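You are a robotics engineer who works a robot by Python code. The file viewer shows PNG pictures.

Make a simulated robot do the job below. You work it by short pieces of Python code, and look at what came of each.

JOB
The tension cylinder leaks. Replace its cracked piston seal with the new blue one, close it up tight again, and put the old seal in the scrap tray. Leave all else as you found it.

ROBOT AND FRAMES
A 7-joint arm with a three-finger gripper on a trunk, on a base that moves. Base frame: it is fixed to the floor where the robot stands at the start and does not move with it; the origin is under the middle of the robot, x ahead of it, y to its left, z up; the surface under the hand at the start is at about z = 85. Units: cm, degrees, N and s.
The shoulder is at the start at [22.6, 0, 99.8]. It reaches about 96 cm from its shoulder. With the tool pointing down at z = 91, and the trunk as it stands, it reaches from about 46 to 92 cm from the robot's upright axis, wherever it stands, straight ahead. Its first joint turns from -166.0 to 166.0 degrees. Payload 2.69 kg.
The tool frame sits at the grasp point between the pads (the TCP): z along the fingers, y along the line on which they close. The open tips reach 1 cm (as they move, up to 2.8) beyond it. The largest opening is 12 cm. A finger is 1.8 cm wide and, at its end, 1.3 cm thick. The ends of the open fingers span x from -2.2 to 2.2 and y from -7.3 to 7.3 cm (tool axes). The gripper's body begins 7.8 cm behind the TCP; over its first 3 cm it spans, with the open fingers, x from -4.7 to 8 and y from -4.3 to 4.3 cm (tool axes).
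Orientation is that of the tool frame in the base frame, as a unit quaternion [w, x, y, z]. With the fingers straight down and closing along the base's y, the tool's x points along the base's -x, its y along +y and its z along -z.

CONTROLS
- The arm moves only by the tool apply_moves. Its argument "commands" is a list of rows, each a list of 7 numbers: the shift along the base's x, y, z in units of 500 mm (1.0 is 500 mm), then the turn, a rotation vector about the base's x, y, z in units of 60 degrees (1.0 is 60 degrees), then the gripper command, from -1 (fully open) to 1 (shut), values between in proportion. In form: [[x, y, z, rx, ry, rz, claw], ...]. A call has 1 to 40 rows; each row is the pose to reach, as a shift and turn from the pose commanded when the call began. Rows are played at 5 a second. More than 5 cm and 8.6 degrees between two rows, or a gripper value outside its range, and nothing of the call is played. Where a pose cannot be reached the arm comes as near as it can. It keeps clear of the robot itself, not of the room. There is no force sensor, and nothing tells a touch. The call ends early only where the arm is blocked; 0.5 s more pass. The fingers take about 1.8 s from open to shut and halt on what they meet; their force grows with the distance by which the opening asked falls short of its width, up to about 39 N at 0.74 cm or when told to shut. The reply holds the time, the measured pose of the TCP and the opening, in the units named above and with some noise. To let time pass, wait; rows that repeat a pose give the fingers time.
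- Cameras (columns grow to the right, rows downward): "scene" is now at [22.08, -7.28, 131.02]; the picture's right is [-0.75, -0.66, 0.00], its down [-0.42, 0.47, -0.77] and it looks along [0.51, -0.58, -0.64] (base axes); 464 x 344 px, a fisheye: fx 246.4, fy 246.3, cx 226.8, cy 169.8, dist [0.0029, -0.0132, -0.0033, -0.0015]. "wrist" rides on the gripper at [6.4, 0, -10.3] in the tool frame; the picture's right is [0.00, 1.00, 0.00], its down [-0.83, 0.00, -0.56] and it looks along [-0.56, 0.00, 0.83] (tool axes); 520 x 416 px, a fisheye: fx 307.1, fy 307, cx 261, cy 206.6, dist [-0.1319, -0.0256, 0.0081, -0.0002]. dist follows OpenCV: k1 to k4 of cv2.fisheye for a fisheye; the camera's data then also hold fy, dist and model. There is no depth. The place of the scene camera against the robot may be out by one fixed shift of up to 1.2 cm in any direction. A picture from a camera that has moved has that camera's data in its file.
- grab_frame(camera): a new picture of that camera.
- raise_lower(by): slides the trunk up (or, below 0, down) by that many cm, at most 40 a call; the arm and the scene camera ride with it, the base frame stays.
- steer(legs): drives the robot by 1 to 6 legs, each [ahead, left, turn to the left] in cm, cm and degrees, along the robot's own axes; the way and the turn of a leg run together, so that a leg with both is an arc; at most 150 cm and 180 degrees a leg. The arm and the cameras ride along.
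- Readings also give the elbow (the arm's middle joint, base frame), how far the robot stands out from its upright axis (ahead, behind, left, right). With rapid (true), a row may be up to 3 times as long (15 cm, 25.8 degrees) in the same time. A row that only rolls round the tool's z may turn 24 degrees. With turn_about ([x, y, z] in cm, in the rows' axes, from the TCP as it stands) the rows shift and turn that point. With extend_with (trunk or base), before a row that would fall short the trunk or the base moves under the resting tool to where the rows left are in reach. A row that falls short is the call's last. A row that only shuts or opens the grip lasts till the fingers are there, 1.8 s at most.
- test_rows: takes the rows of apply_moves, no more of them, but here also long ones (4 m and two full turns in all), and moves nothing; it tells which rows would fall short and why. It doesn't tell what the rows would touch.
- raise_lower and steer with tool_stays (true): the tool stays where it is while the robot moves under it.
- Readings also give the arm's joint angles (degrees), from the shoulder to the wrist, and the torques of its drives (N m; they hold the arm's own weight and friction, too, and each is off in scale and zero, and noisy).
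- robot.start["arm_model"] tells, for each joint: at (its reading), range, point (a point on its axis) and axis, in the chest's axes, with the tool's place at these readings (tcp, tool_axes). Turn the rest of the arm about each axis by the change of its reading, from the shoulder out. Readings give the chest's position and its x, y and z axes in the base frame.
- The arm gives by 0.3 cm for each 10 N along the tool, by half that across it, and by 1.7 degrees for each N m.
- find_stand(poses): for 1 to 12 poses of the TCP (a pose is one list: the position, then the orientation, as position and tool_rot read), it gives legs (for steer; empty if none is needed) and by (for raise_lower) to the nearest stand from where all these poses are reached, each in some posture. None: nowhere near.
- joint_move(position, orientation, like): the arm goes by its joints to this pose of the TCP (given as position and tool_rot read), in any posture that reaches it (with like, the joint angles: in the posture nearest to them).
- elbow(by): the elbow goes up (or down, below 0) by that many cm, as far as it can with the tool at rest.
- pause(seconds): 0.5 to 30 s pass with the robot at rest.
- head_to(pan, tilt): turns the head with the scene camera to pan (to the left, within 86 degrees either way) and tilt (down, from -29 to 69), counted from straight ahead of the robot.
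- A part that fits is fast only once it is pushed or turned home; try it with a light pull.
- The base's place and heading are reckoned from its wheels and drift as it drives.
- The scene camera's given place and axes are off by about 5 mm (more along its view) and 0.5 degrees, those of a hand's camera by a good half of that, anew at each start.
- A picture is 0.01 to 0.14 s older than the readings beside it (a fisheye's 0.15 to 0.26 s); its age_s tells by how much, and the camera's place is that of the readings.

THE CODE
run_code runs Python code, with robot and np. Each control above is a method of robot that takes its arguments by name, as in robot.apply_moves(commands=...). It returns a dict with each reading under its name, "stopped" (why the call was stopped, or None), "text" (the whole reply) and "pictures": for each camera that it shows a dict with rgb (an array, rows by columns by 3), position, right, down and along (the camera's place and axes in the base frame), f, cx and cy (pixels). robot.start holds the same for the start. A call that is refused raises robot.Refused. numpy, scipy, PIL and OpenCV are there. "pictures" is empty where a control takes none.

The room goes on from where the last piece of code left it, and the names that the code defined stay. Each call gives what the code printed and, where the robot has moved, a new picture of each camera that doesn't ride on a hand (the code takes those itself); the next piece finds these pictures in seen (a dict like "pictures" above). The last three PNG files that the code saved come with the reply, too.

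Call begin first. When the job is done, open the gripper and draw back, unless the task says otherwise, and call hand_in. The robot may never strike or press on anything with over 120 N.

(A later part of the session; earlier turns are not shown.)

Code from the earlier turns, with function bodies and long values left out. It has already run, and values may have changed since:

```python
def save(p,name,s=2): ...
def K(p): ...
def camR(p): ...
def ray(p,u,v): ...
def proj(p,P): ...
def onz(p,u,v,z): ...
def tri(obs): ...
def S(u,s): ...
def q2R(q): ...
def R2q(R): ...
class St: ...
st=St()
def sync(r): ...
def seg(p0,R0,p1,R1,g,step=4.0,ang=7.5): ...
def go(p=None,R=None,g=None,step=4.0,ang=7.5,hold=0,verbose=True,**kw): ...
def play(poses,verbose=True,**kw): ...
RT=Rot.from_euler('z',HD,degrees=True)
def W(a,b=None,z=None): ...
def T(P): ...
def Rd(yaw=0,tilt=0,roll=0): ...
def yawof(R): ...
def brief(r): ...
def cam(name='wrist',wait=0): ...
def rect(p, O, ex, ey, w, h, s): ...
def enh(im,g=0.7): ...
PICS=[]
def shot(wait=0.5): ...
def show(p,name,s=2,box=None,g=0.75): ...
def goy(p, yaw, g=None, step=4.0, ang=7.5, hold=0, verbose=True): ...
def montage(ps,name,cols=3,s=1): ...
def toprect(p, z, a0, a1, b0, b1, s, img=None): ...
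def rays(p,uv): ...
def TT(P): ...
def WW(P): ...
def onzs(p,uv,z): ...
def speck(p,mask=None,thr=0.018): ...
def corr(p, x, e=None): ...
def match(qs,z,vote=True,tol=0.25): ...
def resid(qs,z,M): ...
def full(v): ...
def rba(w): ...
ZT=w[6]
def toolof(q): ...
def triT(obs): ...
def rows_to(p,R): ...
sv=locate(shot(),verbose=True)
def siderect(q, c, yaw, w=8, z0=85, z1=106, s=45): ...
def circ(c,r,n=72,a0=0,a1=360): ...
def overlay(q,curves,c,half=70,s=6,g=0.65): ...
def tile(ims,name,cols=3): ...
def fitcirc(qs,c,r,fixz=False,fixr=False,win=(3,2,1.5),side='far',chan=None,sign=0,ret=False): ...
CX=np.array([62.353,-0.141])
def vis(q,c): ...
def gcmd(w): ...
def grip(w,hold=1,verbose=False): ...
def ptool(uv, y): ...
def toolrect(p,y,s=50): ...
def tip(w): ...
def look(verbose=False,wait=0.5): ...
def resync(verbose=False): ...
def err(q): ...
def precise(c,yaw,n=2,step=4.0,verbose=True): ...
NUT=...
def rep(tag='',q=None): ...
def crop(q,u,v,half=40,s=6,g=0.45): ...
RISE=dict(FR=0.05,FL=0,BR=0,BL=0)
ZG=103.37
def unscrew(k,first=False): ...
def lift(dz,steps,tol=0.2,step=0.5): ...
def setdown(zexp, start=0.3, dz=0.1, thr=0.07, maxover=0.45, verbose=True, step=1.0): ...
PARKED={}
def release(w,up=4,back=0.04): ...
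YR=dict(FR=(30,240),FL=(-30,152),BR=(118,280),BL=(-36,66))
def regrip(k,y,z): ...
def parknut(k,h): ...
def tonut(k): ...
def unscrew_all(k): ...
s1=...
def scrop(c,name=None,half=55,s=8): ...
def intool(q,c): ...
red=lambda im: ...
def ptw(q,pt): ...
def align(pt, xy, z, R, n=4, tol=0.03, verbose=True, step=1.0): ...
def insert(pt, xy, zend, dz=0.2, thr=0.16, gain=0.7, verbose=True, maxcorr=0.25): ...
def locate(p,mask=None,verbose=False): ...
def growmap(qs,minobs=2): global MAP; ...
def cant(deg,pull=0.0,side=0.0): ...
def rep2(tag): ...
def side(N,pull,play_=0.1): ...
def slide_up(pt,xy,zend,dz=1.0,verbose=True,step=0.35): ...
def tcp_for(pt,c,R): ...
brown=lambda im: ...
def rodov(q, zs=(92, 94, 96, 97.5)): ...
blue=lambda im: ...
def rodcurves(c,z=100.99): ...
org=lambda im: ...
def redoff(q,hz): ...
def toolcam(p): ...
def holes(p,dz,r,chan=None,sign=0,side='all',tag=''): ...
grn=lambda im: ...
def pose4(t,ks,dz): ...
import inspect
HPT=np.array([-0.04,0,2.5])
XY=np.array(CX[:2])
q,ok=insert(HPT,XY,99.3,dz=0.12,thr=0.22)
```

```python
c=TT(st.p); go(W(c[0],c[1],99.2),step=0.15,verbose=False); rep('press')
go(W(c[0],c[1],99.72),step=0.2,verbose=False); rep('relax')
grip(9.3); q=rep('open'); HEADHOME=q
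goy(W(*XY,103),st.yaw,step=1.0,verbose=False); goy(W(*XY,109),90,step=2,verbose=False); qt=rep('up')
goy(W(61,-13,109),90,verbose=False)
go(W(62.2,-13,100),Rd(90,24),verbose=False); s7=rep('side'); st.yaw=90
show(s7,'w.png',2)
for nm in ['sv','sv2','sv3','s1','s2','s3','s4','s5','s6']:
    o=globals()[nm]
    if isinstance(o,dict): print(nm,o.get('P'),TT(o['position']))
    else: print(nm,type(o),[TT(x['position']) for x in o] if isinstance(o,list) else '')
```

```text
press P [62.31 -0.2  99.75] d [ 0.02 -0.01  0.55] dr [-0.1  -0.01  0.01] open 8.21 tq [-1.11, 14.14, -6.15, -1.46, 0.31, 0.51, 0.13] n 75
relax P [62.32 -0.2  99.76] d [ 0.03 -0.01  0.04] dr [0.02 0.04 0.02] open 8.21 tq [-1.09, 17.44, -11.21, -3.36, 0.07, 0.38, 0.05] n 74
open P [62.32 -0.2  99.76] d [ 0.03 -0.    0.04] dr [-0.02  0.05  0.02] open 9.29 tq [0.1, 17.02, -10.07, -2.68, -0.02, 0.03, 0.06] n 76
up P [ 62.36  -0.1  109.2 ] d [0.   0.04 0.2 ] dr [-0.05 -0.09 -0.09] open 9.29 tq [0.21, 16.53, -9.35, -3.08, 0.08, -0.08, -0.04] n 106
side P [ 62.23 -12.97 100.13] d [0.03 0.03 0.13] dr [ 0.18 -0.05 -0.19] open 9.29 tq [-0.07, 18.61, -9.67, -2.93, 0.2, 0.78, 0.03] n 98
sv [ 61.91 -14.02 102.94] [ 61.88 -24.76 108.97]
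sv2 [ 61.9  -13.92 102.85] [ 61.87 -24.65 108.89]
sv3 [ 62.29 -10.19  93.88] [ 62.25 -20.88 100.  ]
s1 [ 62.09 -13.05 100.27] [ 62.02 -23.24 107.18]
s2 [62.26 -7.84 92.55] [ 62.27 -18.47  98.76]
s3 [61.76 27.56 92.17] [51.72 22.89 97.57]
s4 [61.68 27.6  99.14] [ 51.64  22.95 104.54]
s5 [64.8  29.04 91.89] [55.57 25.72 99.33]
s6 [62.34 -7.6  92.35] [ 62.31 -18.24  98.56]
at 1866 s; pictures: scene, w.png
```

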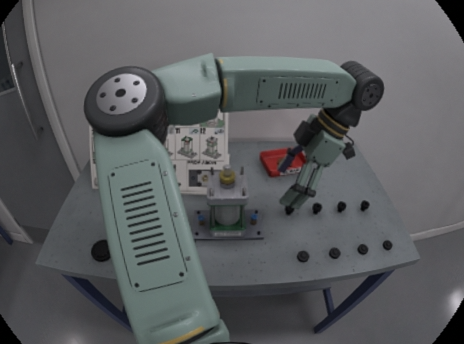

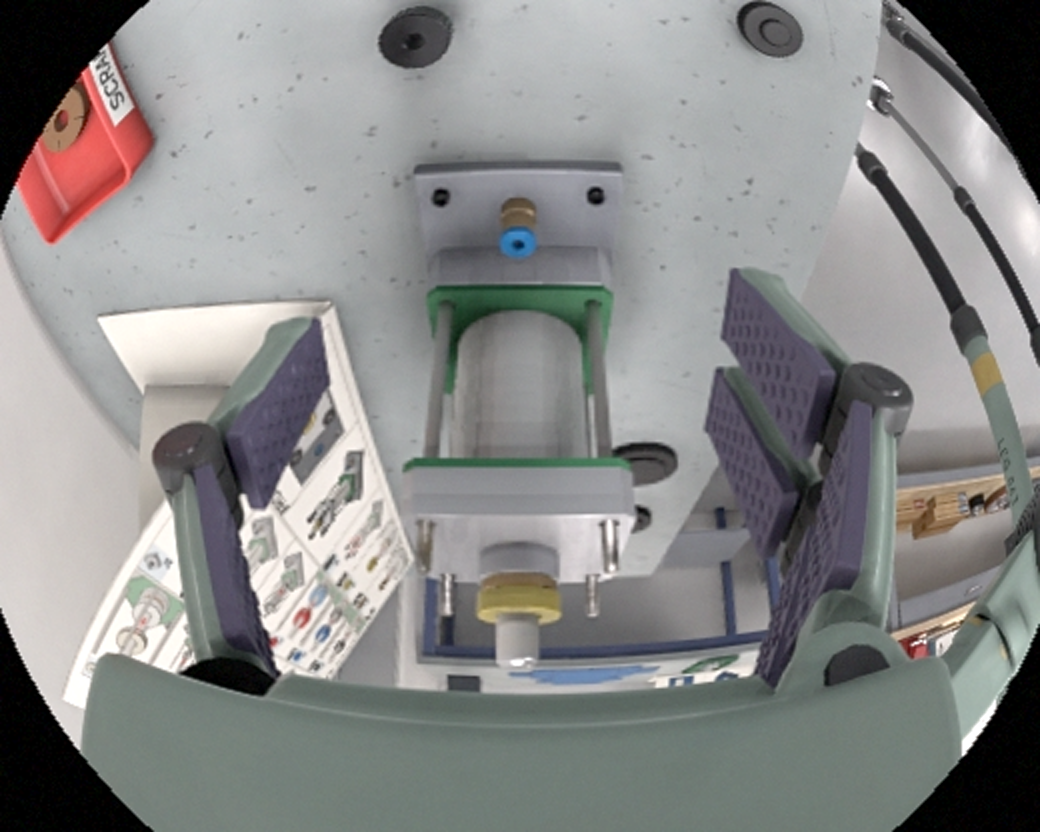

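```python
face=(CX[0],CX[1]-4.1)
tile([siderect(s1,face,90,w=6,z0=86,z1=104,s=40),siderect(s7,face,90,w=6,z0=86,z1=104,s=40),siderect(sv,face,90,w=6,z0=86,z1=104,s=40)],'a.png',3)
tile([siderect(s1,CX[:2],90,w=5,z0=96,z1=105,s=50),siderect(s7,CX[:2],90,w=5,z0=96,z1=105,s=50),siderect(sv,CX[:2],90,w=5,z0=96,z1=105,s=50)],'b.png',3)
```

```text
at 1866 s; pictures: a.png, b.png
```

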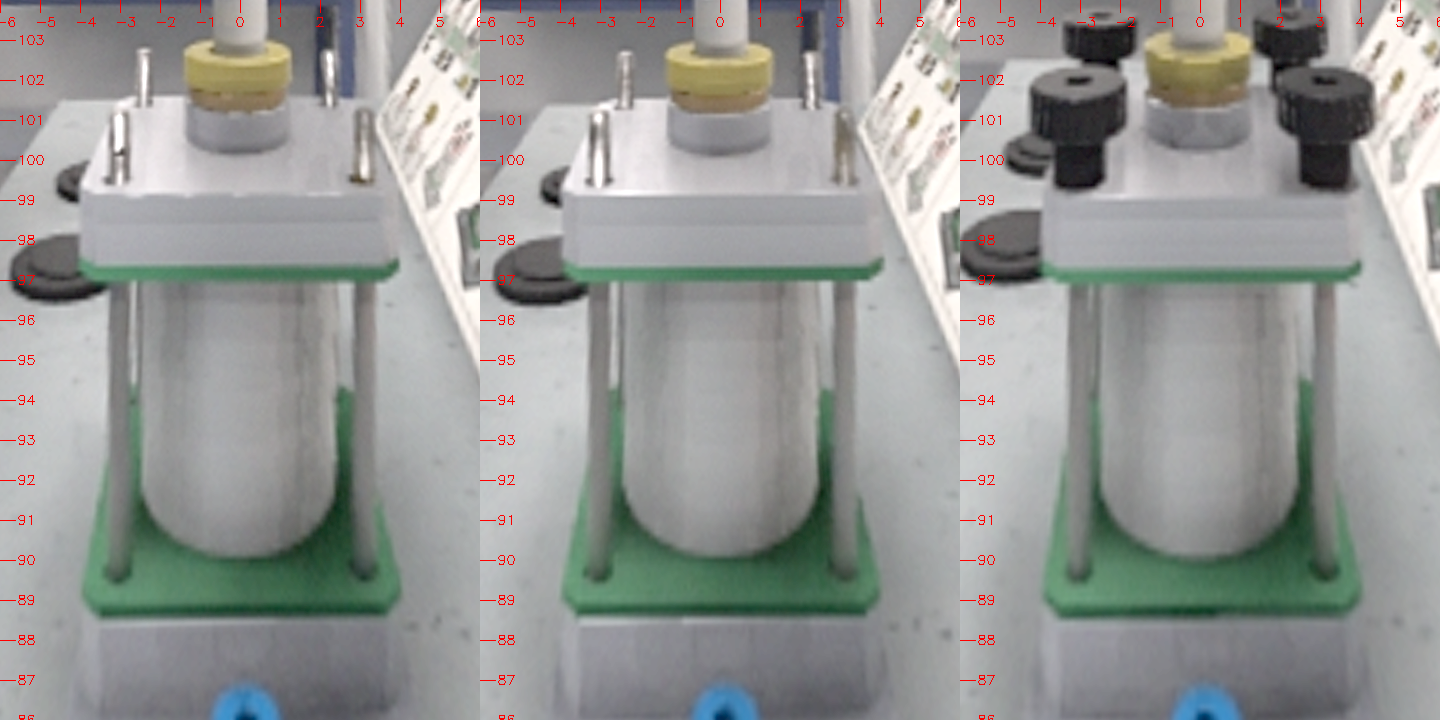

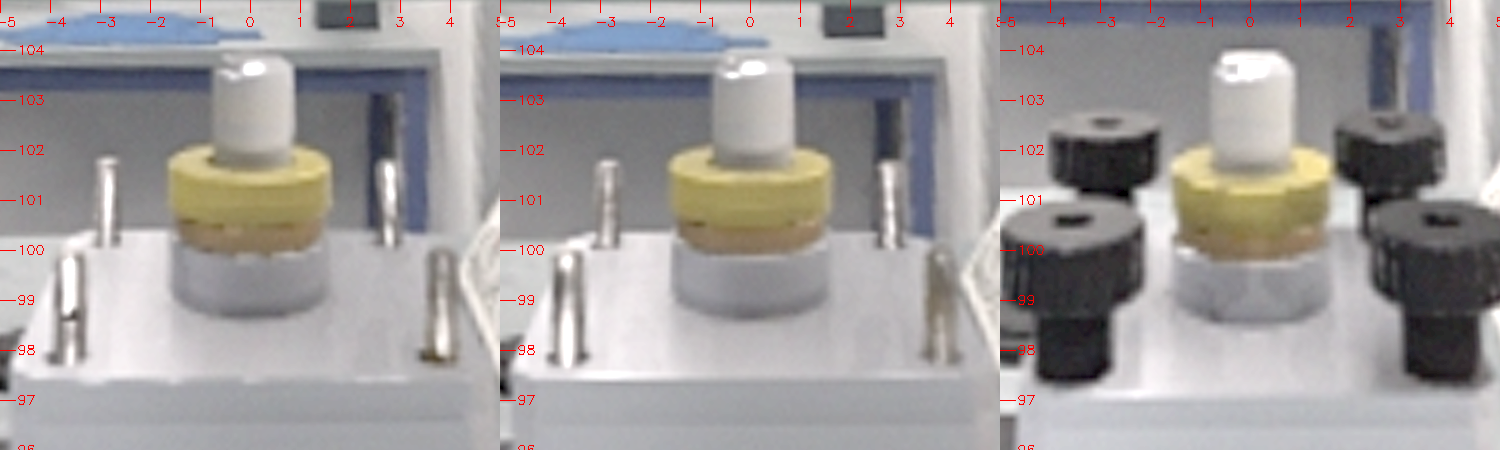

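```python
import os
print(os.getcwd(), sorted(os.listdir('.')))
print(type(PICS),len(PICS))
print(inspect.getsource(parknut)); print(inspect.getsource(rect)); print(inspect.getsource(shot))
for i,p_ in enumerate(PICS[:60]):
    print(i,np.round(TT(p_['position']),0),np.round(RT.inv().apply(p_['along']),2))
```

```text
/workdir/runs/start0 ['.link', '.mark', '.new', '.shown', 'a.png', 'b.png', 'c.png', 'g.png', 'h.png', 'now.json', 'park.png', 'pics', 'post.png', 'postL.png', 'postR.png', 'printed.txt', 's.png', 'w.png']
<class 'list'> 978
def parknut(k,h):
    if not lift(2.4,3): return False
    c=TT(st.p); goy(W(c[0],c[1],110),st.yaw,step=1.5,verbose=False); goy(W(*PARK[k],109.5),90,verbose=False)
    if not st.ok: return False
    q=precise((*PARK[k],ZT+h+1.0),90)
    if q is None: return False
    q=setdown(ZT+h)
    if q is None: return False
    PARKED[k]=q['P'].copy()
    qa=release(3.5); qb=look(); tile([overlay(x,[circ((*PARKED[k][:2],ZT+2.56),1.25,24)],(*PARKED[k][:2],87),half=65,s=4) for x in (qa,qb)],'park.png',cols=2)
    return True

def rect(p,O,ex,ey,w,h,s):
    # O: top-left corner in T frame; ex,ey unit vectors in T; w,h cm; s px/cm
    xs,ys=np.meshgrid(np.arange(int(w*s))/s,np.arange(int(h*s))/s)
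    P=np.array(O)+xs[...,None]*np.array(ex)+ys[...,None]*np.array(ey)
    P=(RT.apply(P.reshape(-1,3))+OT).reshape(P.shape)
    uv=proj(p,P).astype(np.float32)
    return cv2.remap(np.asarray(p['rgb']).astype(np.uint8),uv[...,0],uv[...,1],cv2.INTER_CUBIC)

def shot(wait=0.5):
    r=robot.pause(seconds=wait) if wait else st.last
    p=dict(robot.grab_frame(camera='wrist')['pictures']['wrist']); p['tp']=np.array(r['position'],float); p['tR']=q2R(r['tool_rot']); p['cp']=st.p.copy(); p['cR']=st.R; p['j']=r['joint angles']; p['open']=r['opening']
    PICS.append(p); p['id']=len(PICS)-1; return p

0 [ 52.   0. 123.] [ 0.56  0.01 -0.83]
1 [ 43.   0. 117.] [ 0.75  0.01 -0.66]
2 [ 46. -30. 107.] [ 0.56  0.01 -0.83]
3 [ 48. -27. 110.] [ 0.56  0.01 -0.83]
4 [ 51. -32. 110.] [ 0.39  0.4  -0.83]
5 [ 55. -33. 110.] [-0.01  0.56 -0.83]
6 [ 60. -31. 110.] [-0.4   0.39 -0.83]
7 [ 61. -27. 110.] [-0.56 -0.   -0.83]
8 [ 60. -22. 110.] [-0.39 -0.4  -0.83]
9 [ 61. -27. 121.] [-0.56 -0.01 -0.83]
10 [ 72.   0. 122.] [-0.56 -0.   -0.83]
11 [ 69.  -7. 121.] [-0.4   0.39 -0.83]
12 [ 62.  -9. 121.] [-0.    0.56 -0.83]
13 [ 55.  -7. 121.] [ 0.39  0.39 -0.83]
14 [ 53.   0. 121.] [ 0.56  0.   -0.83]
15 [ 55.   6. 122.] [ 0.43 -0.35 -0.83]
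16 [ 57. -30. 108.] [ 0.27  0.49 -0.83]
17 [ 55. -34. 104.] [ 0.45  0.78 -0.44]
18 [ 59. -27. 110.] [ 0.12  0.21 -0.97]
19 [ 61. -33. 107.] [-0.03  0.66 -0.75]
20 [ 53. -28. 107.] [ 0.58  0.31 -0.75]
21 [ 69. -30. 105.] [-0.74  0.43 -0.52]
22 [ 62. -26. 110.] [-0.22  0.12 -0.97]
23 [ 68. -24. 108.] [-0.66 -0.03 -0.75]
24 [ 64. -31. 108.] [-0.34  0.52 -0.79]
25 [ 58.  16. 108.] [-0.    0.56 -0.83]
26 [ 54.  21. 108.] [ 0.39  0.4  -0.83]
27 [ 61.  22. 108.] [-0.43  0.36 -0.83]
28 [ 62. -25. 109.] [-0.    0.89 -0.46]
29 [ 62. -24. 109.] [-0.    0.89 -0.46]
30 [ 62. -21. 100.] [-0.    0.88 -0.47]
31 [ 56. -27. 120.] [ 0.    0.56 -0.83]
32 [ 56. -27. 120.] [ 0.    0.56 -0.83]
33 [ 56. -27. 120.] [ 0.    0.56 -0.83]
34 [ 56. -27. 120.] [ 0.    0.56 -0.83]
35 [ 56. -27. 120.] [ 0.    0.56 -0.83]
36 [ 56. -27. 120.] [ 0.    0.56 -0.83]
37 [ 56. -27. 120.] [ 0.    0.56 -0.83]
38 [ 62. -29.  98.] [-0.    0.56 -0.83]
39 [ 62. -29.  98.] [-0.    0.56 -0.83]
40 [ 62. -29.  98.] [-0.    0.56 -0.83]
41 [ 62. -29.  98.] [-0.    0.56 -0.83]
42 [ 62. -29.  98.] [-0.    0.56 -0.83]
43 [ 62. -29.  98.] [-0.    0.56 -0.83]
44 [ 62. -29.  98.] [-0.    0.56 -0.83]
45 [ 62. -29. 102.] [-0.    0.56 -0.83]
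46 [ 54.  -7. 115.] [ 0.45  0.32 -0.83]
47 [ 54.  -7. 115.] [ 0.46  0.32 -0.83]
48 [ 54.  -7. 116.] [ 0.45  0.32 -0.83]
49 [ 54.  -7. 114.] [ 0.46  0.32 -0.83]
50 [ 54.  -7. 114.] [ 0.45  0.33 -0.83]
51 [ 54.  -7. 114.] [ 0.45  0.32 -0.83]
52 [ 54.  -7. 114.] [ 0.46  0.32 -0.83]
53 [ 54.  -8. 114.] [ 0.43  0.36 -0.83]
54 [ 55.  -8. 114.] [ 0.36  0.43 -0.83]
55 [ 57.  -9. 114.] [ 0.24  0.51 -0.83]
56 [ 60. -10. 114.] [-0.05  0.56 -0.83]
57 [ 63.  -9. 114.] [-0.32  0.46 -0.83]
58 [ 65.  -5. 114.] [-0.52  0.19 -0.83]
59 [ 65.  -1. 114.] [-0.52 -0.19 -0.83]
at 1866 s; pictures: none, as the robot has not moved
```

View /workdir/runs/start0/postL.png

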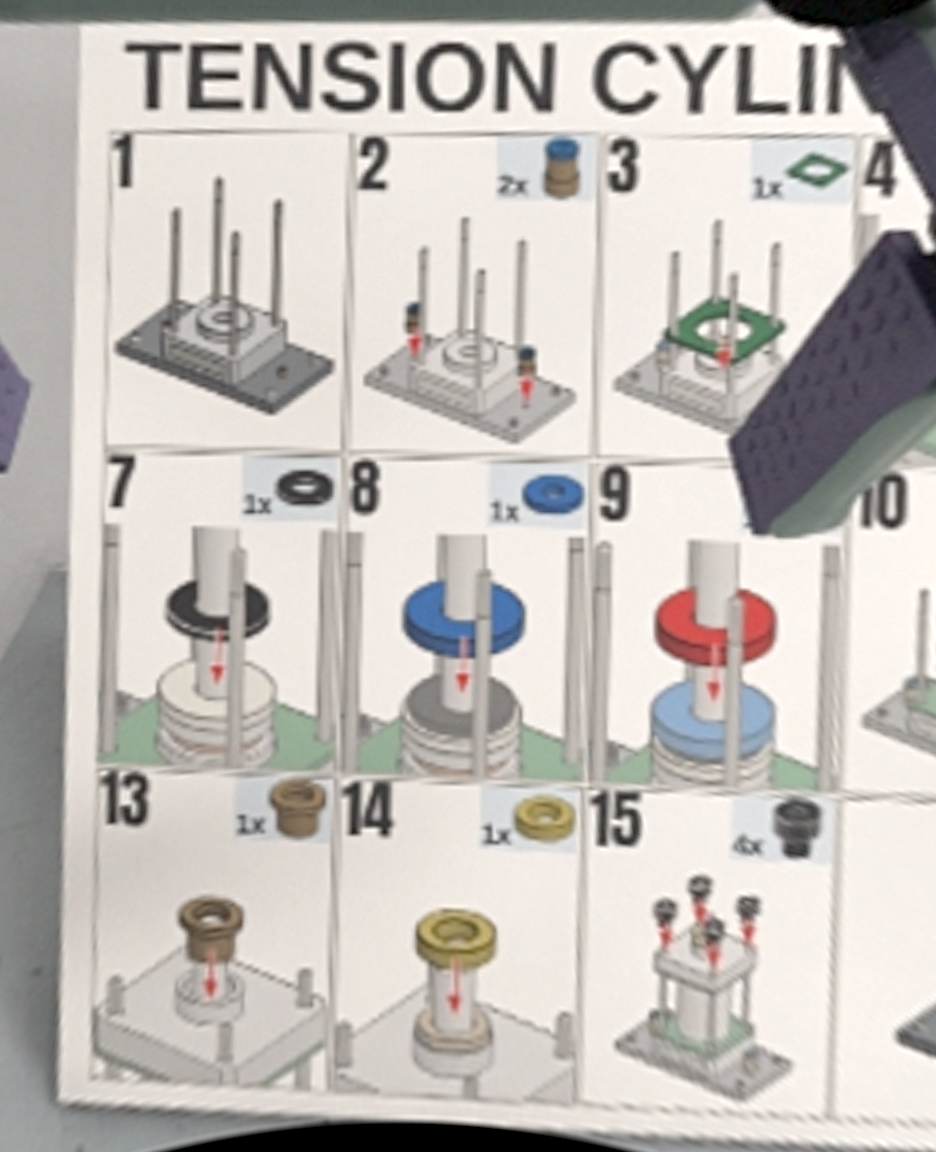

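View /workdir/runs/start0/postR.png

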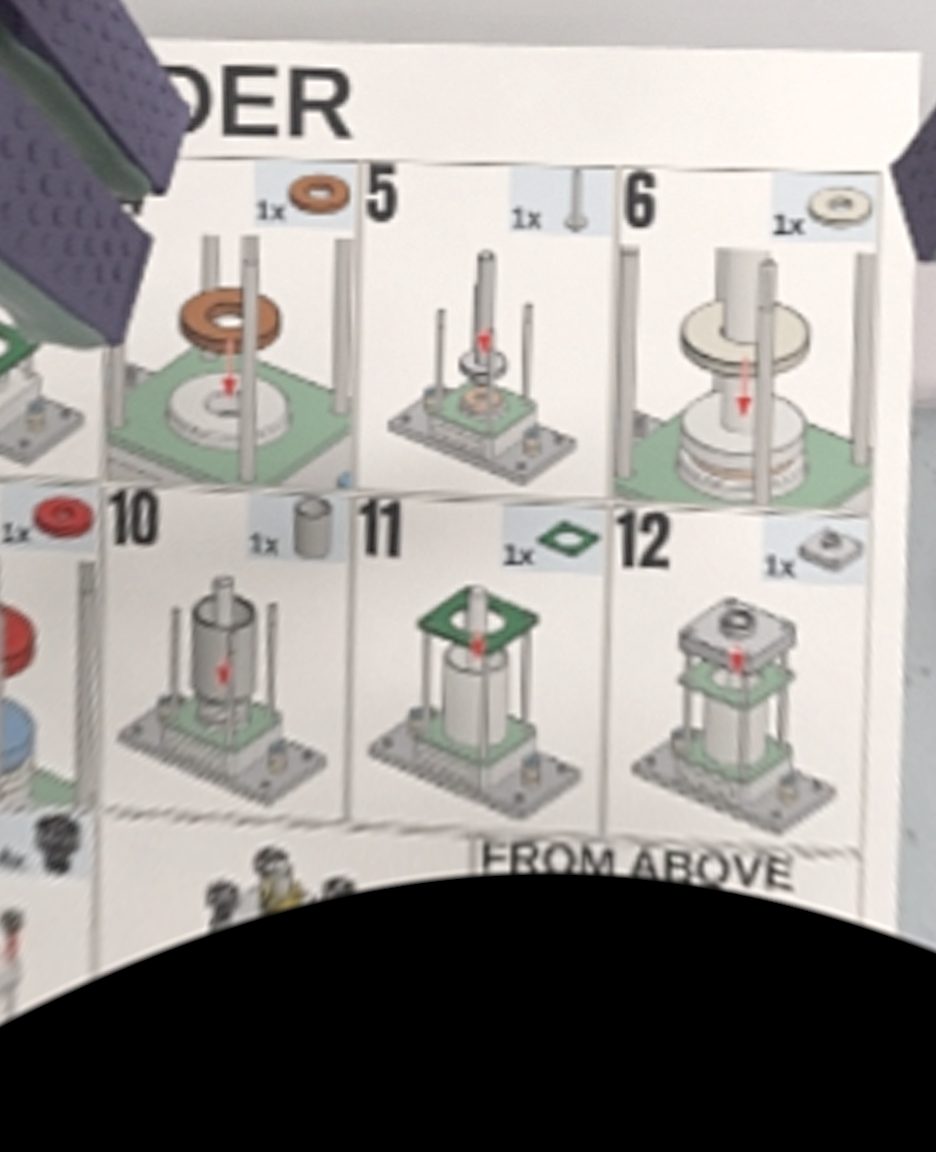

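```python
go(W(65,-16,103),Rd(90),verbose=False); st.yaw=90
grip(3.6)
def findnut(k):
    c=PARKED[k][:2]-[0.06,0]
    qs=[precise((*c,93.5),90,n=1,verbose=False)]
    qs.append(precise((*c,91.2),90,n=1,step=1.5,verbose=False))
    x=fitcirc(qs,(*c,87.6),1.25,fixz=True,fixr=True,side='far')
    x2=fitcirc(qs,x[:3],1.25,fixz=True,fixr=False,side='all')
    tile([overlay(q,[circ(x[:3],1.25,24),circ(x[:3],0.33,12)],x[:3],half=45,s=7) for q in qs],'a.png',2)
    return x,qs
x,qs=findnut('FR')
```

```text
circle [65.959, -16.006, 87.6, 1.25] n 66 med 0.15
circle [65.958, -16.022, 87.6, 1.262] n 101 med 0.18
at 1873 s; pictures: scene, a.png
```

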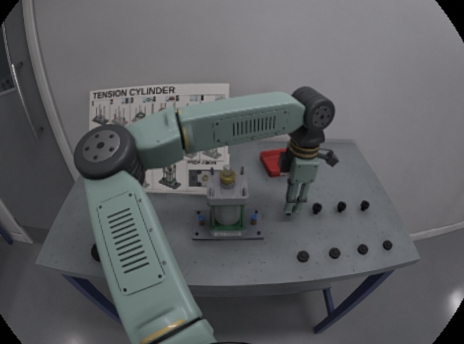

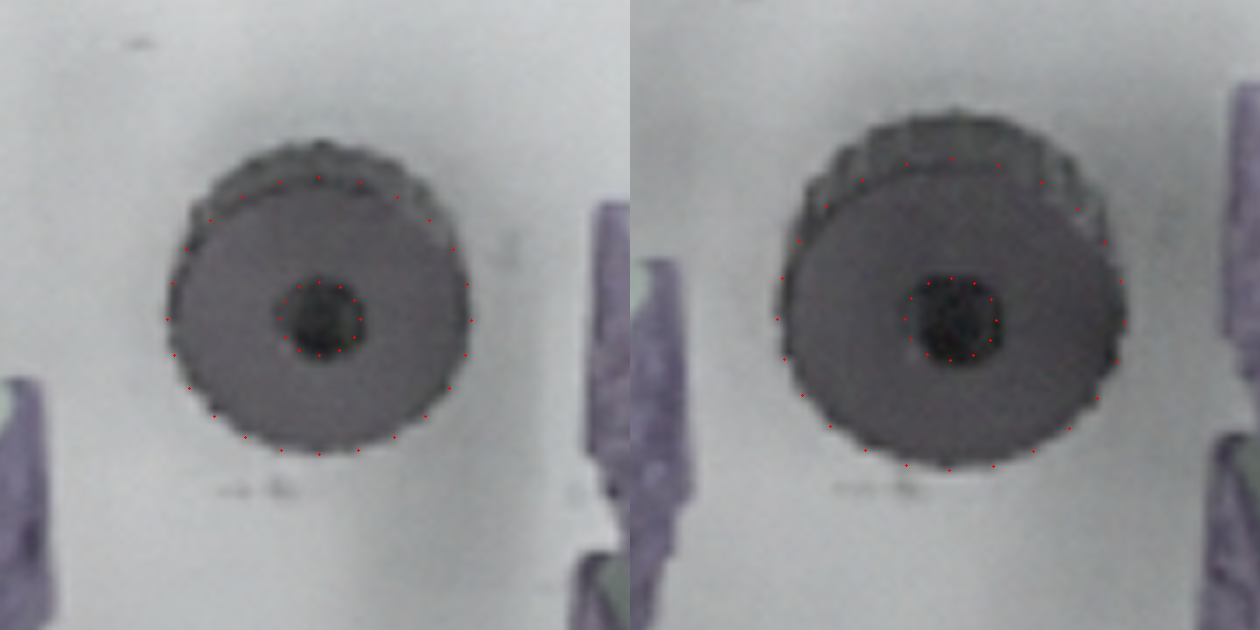

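```python
NUTPT={}
def picknut(k,x):
    q=precise((x[0],x[1],89.33),90,step=0.8,n=3)
    grip(2.9); grip(0); qa=rep('grip')
    if not lift(1.5,1): return None
    qb=look()
    c=intool(qa,x[:3]); print('expected in tool',c)
    top=ptw(qb,c)
    f=fitcirc([qb],top,1.25,fixz=True,fixr=True,side='far')
    h=fitcirc([qb],f[:3],0.37,fixz=True,fixr=False,side='all',win=(2,1.5,1.2))
    print('in tool',intool(qb,f[:3]),intool(qb,h[:3]))
    tile([overlay(qa,[circ(x[:3],1.25,24),circ(x[:3],0.37,12)],x[:3],half=55,s=6),overlay(qb,[circ(f[:3],1.25,24),circ(h[:3],h[3],12)],f[:3],half=55,s=6)],'a.png',2)
    NUTPT[k]=(intool(qb,f[:3]),intool(qb,h[:3]),qa['P'][2]-ZT)
    return qb
qb=picknut('FR',x)
```

```text
at [ 65.88 -15.99  89.27] off [-0.08  0.02 -0.06] rot [-0.02  0.02  0.35] n 99 j [-36, 103, 84, 110, 76, 91, 16]
grip P [ 65.88 -15.98  89.27] d [-0.08  0.02 -0.06] dr [-0.01  0.01  0.35] open 2.32 tq [-0.05, 19.75, -11.08, -1.34, -0.01, -0.06, 0.05] n 104
 lift 1.50 d [ 0.05 -0.   -0.11] dr [-0.01 -0.02  0.33] open 2.32 n 111
expected in tool [ 0.02 -0.08  1.67]
circle [65.957, -16.06, 89.031, 1.25] n 32 med 0.21
circle [65.894, -16.016, 89.031, 0.347] n 48 med 0.17
in tool [0.05 0.04 1.67] [0.01 0.11 1.67]
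at 1881 s; pictures: scene, a.png
```

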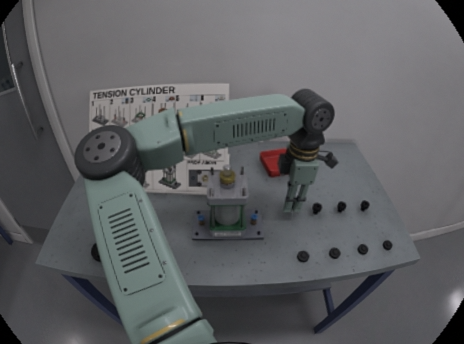

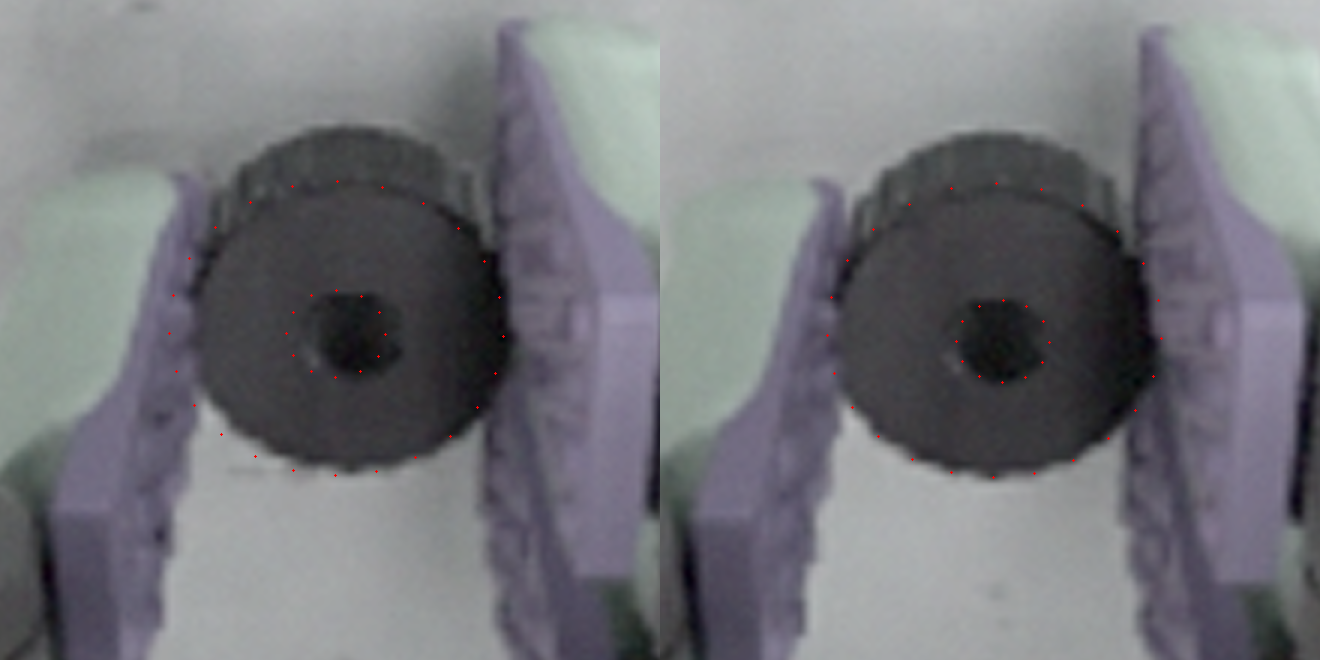

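```python
def carrynut(k,yaw,pt):
    c=TT(st.p); goy(W(c[0],c[1],109.8),st.yaw,step=2.5,verbose=False)
    goy(W(*NUT[k],109.5),yaw,step=3,verbose=False)
    if not st.ok: return None
    q1=align(pt,NUT[k],107.6,Rd(yaw),n=3); st.yaw=yaw
    q2=align(pt,NUT[k],105.6,Rd(yaw),n=5,step=0.7)
    ims=[]
    for q in (q1,q2):
        top=ptw(q,[pt[0],pt[1],1.7])
        ims.append(overlay(q,[circ((*NUT[k],100.95),0.28,10),circ((*NUT[k],99.08),0.28,10),circ(top,1.25,24)],(*NUT[k],101.5),half=65,s=5))
    tile(ims,'a.png',2); return q2
NP_=np.array([0.01,0.05,4.25])
q=carrynut('FR',90,NP_); scrop((*NUT['FR'],101),'s.png',half=35,s=12)
```

```text
aligned e [-0.02  0.03] z 107.60 rot [-0.11  0.02 -0.17] n 96 it 2
aligned e [-0.02 -0.  ] z 105.67 rot [-0.04 -0.02  0.31] n 92 it 0
at 1890 s; pictures: scene, a.png, s.png
```

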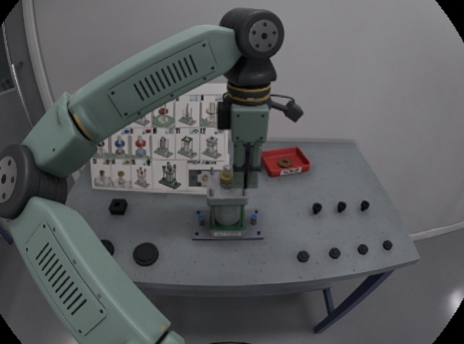

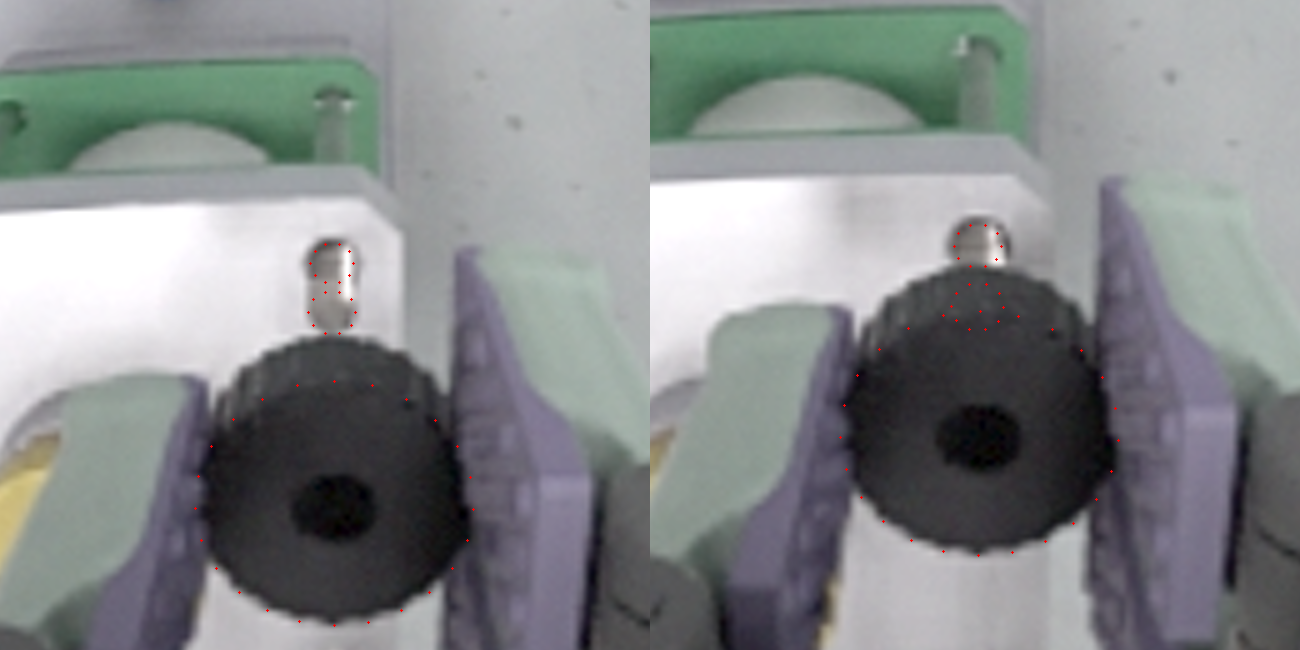

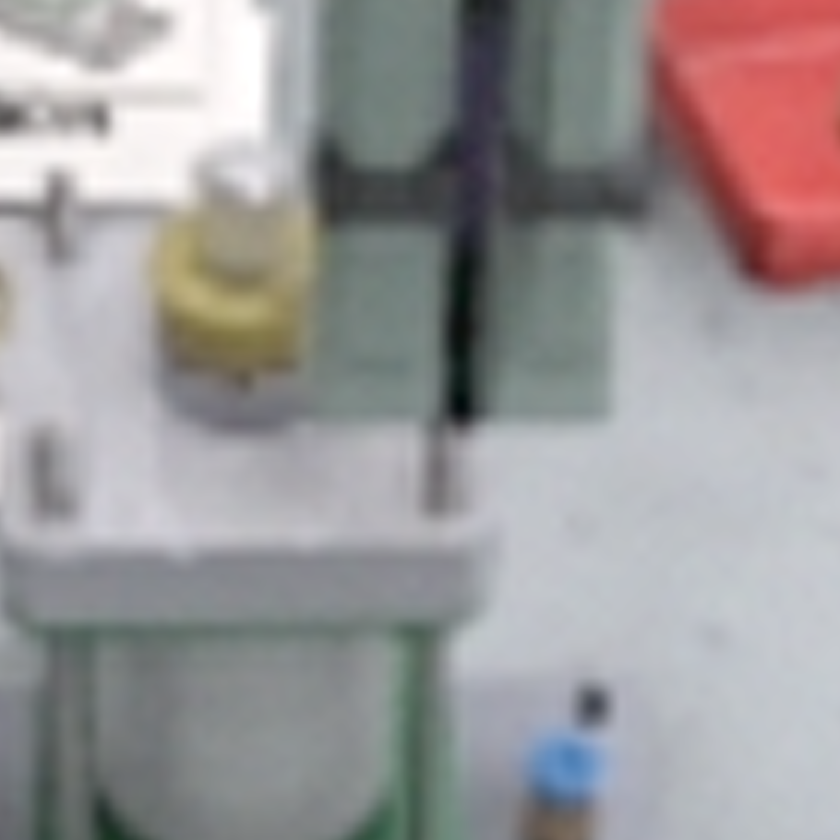

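```python
q,ok=insert(NP_,NUT['FR'],104.7,dz=0.12,thr=0.17)
if ok: q,ok=insert(NP_,NUT['FR'],103.3,dz=0.15,thr=0.17)
print(ok); q=rep(); show(q,'w.png',2)
```

```text
z 105.50 d -0.05 e [0.01 0.01] dr [-0.   -0.03 -0.01] open 2.32
  z 105.31 d -0.12 e [0.01 0.  ] dr [-0.01 -0.03 -0.01] open 2.32
  z 105.23 d -0.08 e [-0.04 -0.  ] dr [-0.02  0.01  0.01] open 2.32
  z 105.07 d -0.12 e [-0.   -0.01] dr [ 0.   -0.03 -0.03] open 2.32
  z 104.97 d -0.10 e [-0.01 -0.  ] dr [-0.03 -0.06 -0.03] open 2.32
  z 104.84 d -0.11 e [ 0.   -0.02] dr [ 0.   -0.01 -0.01] open 2.32
  z 104.70 d -0.13 e [0.01 0.  ] dr [-0.09 -0.01 -0.01] open 2.32
  z 104.59 d -0.12 e [0.01 0.06] dr [-0.05 -0.   -0.01] open 2.32
  z 104.59 d -0.11 e [0.01 0.06] dr [-0.06 -0.01  0.  ] open 2.32
  z 104.44 d -0.11 e [ 0.02 -0.03] dr [-0.03 -0.01  0.01] open 2.32
  z 104.26 d -0.14 e [0.02 0.05] dr [ 0.01 -0.03 -0.01] open 2.32
  z 104.18 d -0.07 e [-0.06 -0.03] dr [-0.05 -0.05 -0.02] open 2.32
  z 104.05 d -0.05 e [ 0.05 -0.03] dr [-0.    0.01 -0.  ] open 2.32
  z 103.86 d -0.09 e [ 0.01 -0.03] dr [-0.03 -0.03 -0.01] open 2.32
  z 103.78 d -0.02 e [ 0.   -0.01] dr [-0.    0.06  0.01] open 2.32
  z 103.78 d 0.13 e [ 0.   -0.01] dr [-0.01  0.06 -0.01] open 2.32
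  z 103.78 d 0.28 e [ 0.01 -0.01] dr [ 0.01  0.06 -0.01] open 2.32
False
 P [ 59.24  -3.37 103.78] d [0.03 0.04 0.28] dr [ 0.    0.04 -0.02] open 2.32 tq [0.28, 14.52, -6.33, -1.81, -0.11, -0.06, 0.09] n 94
at 1911 s; pictures: scene, w.png
```

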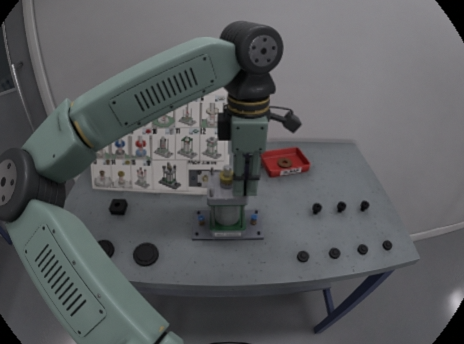

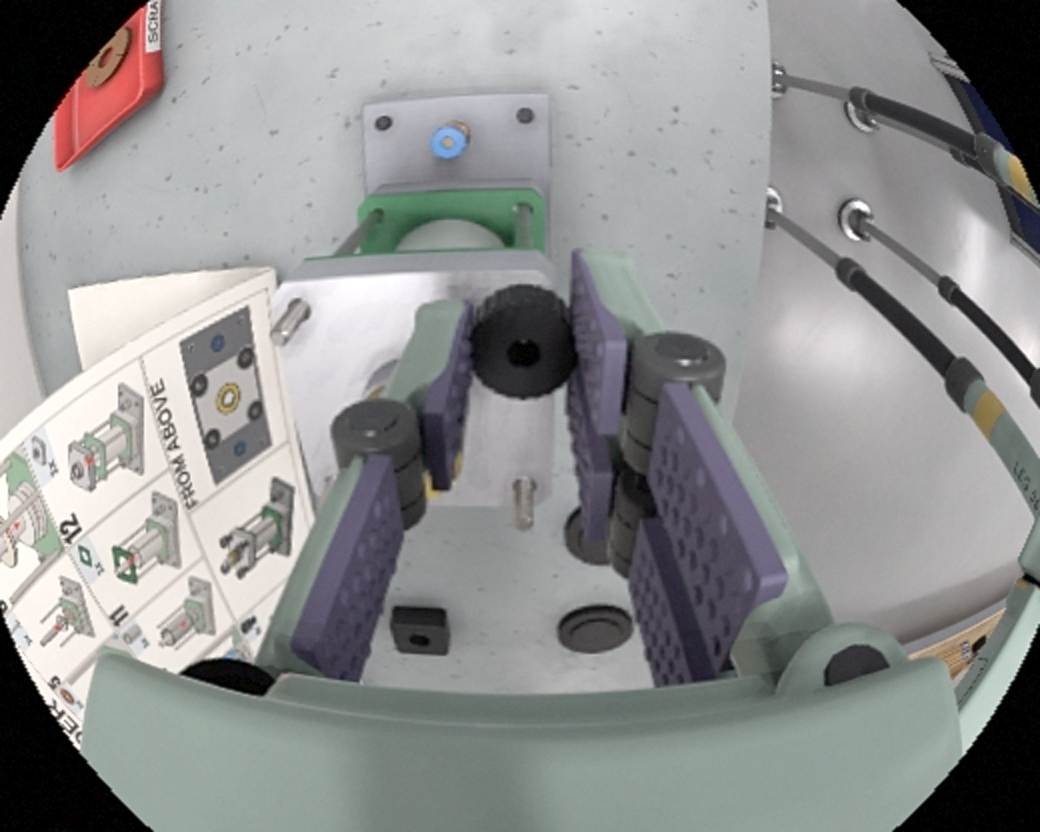

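```python
DONE={k:0 for k in NUT}; LOG={k:[] for k in NUT}
def stroke(k,y_end,push=0.1,pull=False,ang=8):
    qa=look(); y0=st.yaw; p=st.p.copy()
    zc=qa['P'][2]; c=TT(p)
    if push is not None: goy(W(c[0],c[1],c[2]-push),y0,verbose=False)
    goy(st.p-[0,0,(y0-y_end)/3600],y_end,ang=ang,verbose=False)
    if not st.ok: print('STOP',st.last['stopped']); return None
    qb=look(); tq=st.last['joint torques'][6]; d,dr=err(qb)
    DONE[k]+=y0-y_end; RISE[k]=max(0.4-DONE[k]/3600,0)
    s=''
    if pull:
        p=st.p.copy(); c=TT(p); goy(W(c[0],c[1],qb['P'][2]+0.25),y_end,verbose=False); qc=look(); s='pull dz %.3f'%(qc['P'][2]-qb['P'][2]); goy(W(c[0],c[1],qb['P'][2]),y_end,verbose=False)
    print(k,'turned',round(DONE[k]),'z %.3f -> %.3f'%(zc,qb['P'][2]),'d',d,'dr',dr,'open',qa['open'],qb['open'],'tq7',tq,s)
    LOG[k].append((DONE[k],zc,qb['P'][2],tq,dr[2])); st.q=qb
    return qb
c=TT(st.p); goy(W(c[0],c[1],103.62),90,verbose=False)
q=stroke('FR',30,push=None,pull=True)
```

```text
FR turned 60 z 103.759 -> 103.749 d [0.02 0.02 0.15] dr [-0.01  0.04  0.03] open 2.32 2.32 tq7 0.14 pull dz 0.000
at 1915 s; pictures: scene
```

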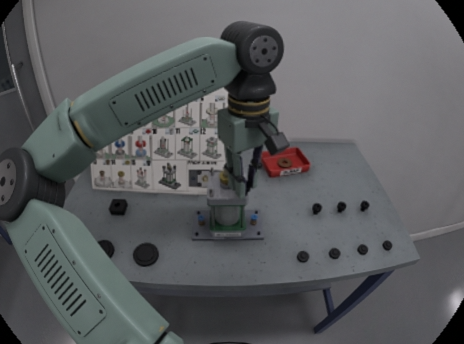

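```python
def rundown(k,upto=1330):
    y0,y1=YR[k]
    while DONE[k]<upto-5:
        if not regrip(k,y1,ZG+RISE[k]): print('regrip failed'); return False
        grip(0)
        q=stroke(k,max(y0,y1-(upto-DONE[k])),push=0.05)
        if q is None: return False
        if abs(LOG[k][-1][3])>0.45 or abs(LOG[k][-1][4])>1.2: print('torque'); return False
    return True
print(rundown('FR',1320))
show(st.q,'w.png',2)
```

```text
FR turned 270 z 103.768 -> 103.705 d [0.05 0.01 0.06] dr [-0.22 -0.38 -0.  ] open 2.29 2.29 tq7 0.15 
FR turned 480 z 103.765 -> 103.682 d [ 0.07 -0.04  0.09] dr [-0.44  0.32 -0.22] open 2.33 2.33 tq7 0.09 
FR turned 690 z 103.655 -> 103.598 d [ 0.02 -0.03  0.07] dr [-0.12  0.07  0.25] open 2.34 2.34 tq7 0.03 
FR turned 900 z 103.544 -> 103.474 d [ 0.05 -0.01  0.  ] dr [-0.07  0.05 -0.22] open 2.32 2.32 tq7 0.06 
FR turned 1110 z 103.540 -> 103.474 d [ 0.1  -0.02  0.06] dr [-0.01 -0.32 -0.18] open 2.28 2.28 tq7 0.06 
FR turned 1320 z 103.393 -> 103.322 d [-0.03 -0.05 -0.03] dr [-0.33  0.32 -0.38] open 2.33 2.33 tq7 0.07 
True
at 2012 s; pictures: scene, w.png
```

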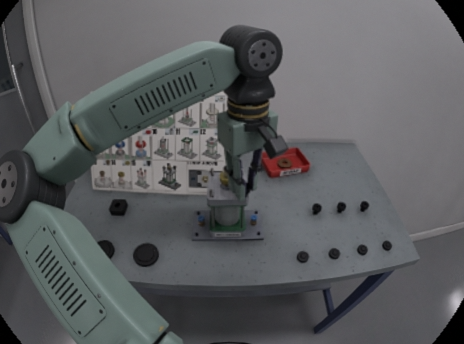

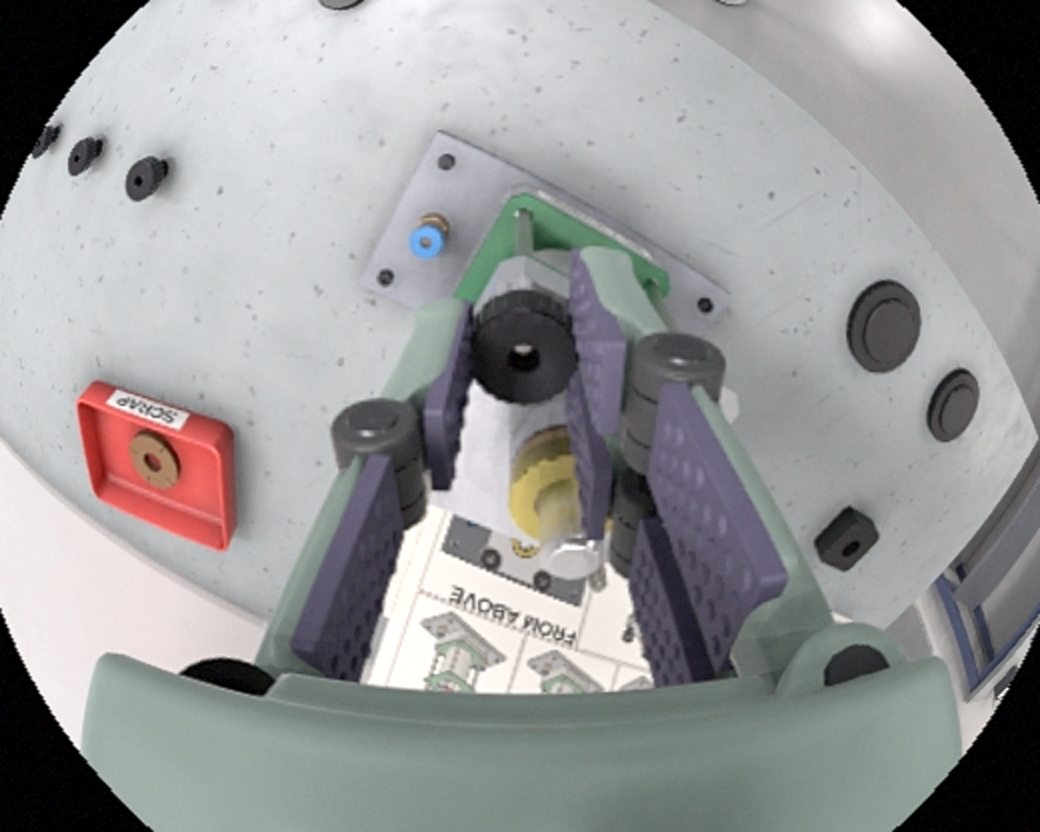

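```python
def leavenut(k):
    goy(W(*NUT[k],st.q['P'][2]),st.yaw,verbose=False); grip(3.0)
    goy(W(*NUT[k],105.5),st.yaw,step=1.0,verbose=False); goy(W(*NUT[k],109.5),st.yaw,step=2.0,verbose=False)
    return st.ok
def fetch(k):
    goy(W(*PARKED[k][:2],109),90,verbose=False); grip(3.6)
    if not st.ok: print('stop',st.last['stopped']); return None
    x,qs=findnut(k); os.replace('a.png','b.png')
    return picknut(k,x)
leavenut('FR'); qb=fetch('BL')
```

```text
circle [65.852, -23.562, 87.6, 1.25] n 67 med 0.16
circle [65.857, -23.583, 87.6, 1.267] n 102 med 0.21
at [ 65.78 -23.53  89.29] off [-0.07  0.03 -0.04] rot [ 0.   -0.26 -0.  ] n 80 j [-25, 105, 88, 104, 75, 88, 11]
grip P [ 65.79 -23.53  89.29] d [-0.07  0.03 -0.04] dr [ 0.01 -0.27 -0.  ] open 2.31 tq [-0.07, 20.53, -11.36, -1.75, -0.03, 0.06, 0.05] n 84
 lift 1.50 d [ 0.03  0.02 -0.12] dr [-0.04 -0.26 -0.  ] open 2.31 n 96
expected in tool [ 0.03 -0.06  1.69]
circle [65.847, -23.561, 89.013, 1.25] n 33 med 0.17
circle [65.817, -23.525, 89.013, 0.365] n 50 med 0.13
in tool [0.02 0.04 1.69] [-0.01  0.07  1.69]
at 2032 s; pictures: scene, b.png, a.png
```

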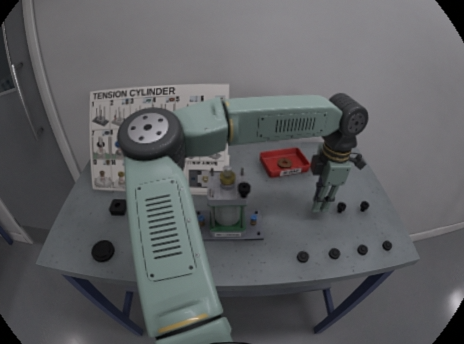

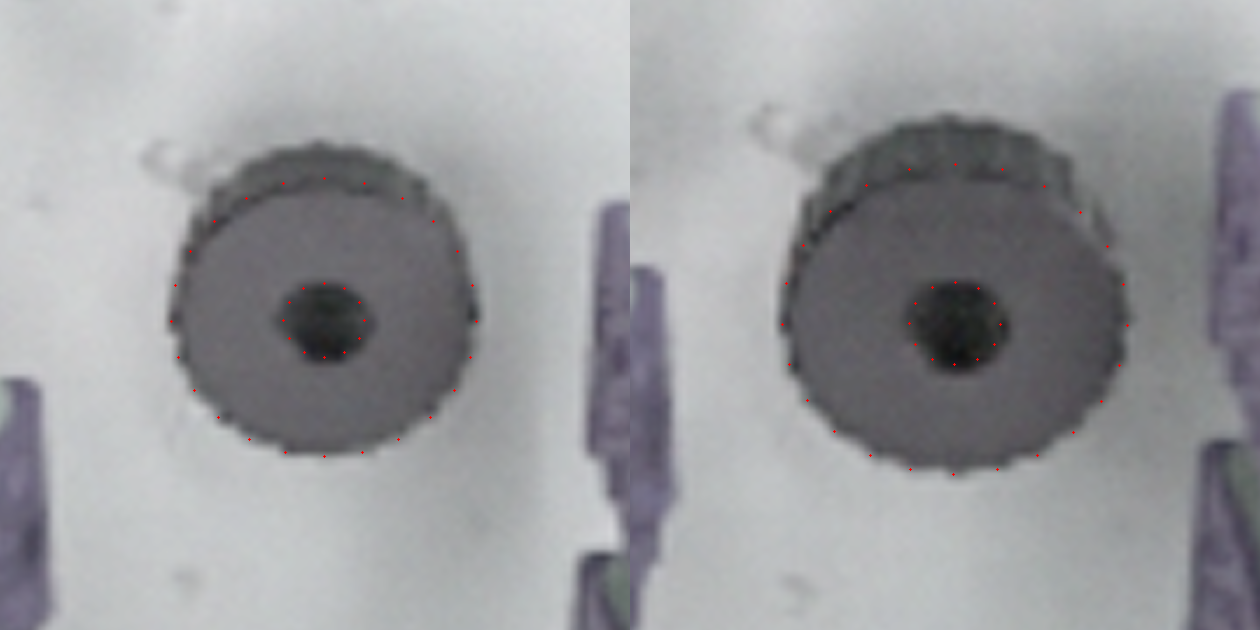

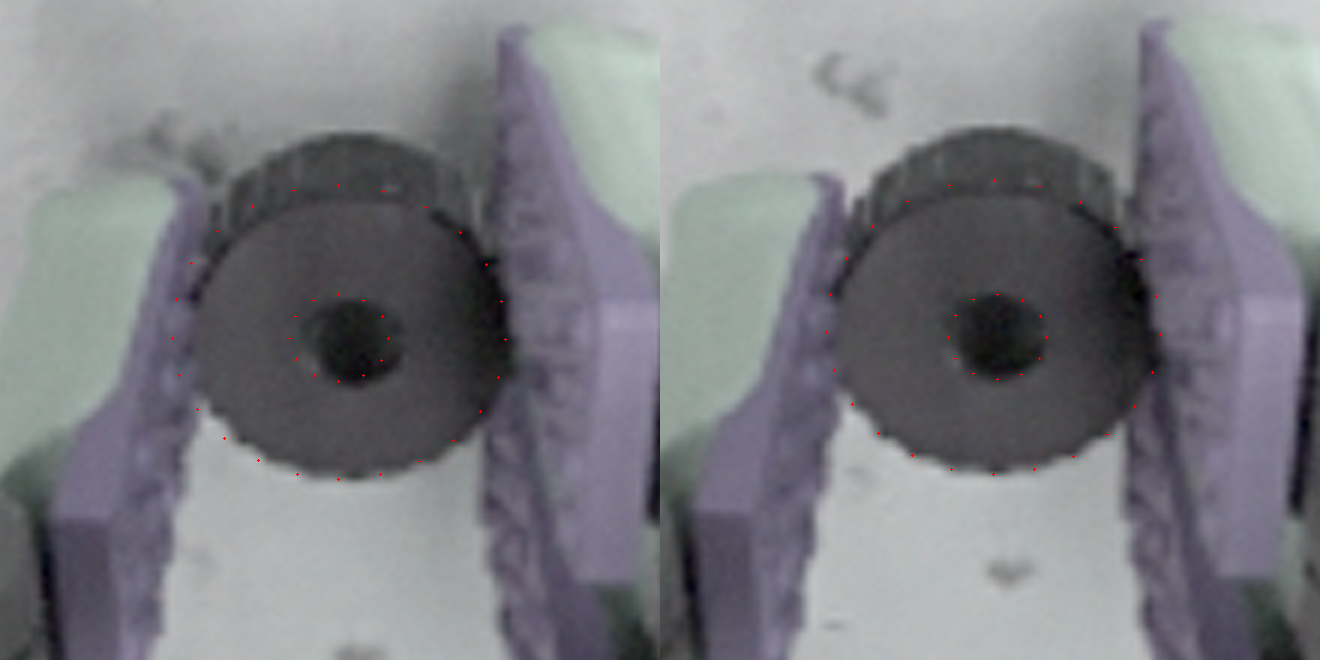

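```python
q=carrynut('BL',66,NP_)
def putnut(k):
    q,ok=insert(NP_,NUT[k],104.7,dz=0.13,thr=0.2)
    if ok: q,ok=insert(NP_,NUT[k],103.3,dz=0.18,thr=0.17)
    q=rep('rest'); return q
q=putnut('BL'); show(q,'w.png',2)
```

```text
aligned e [0.01 0.05] z 107.61 rot [ 0.04 -0.01  0.03] n 79 it 2
aligned e [0.02 0.  ] z 105.53 rot [ 0.04 -0.09  0.02] n 75 it 3
  z 105.40 d 0.00 e [0.03 0.01] dr [-0.01  0.01  0.  ] open 2.31
  z 105.27 d -0.00 e [0.07 0.03] dr [-0.08  0.12 -0.01] open 2.31
  z 105.24 d 0.09 e [0.07 0.03] dr [-0.07  0.11 -0.  ] open 2.31
  z 105.06 d 0.05 e [-0.06 -0.04] dr [ 0.03  0.03 -0.01] open 2.31
  z 104.91 d 0.03 e [ 0.05 -0.03] dr [-0.03  0.06 -0.  ] open 2.31
  z 104.79 d 0.03 e [ 0.05 -0.04] dr [0.01 0.06 0.  ] open 2.31
  z 104.77 d 0.07 e [-0.04  0.05] dr [-0.08  0.04  0.01] open 2.31
  z 104.54 d 0.02 e [-0.01  0.06] dr [-0.05  0.05  0.01] open 2.31
  z 104.33 d -0.01 e [-0.01  0.07] dr [-0.02  0.04 -0.  ] open 2.31
  z 104.20 d 0.04 e [ 0.06 -0.01] dr [-0.01  0.08  0.01] open 2.31
  z 103.96 d -0.02 e [-0.03 -0.02] dr [0.   0.06 0.  ] open 2.31
  z 103.79 d -0.01 e [-0.01  0.01] dr [-0.    0.19 -0.05] open 2.31
  z 103.79 d 0.17 e [-0.01  0.  ] dr [-0.    0.1  -0.01] open 2.31
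  z 103.79 d 0.35 e [-0.02 -0.  ] dr [ 0.06 -0.    0.  ] open 2.31
rest P [ 65.55   3.07 103.79] d [0.07 0.06 0.35] dr [0.03 0.01 0.  ] open 2.31 tq [-0.56, 15.83, -7.91, -0.7, -0.21, 0.05, -0.11] n 73
at 2062 s; pictures: scene, a.png, w.png
```

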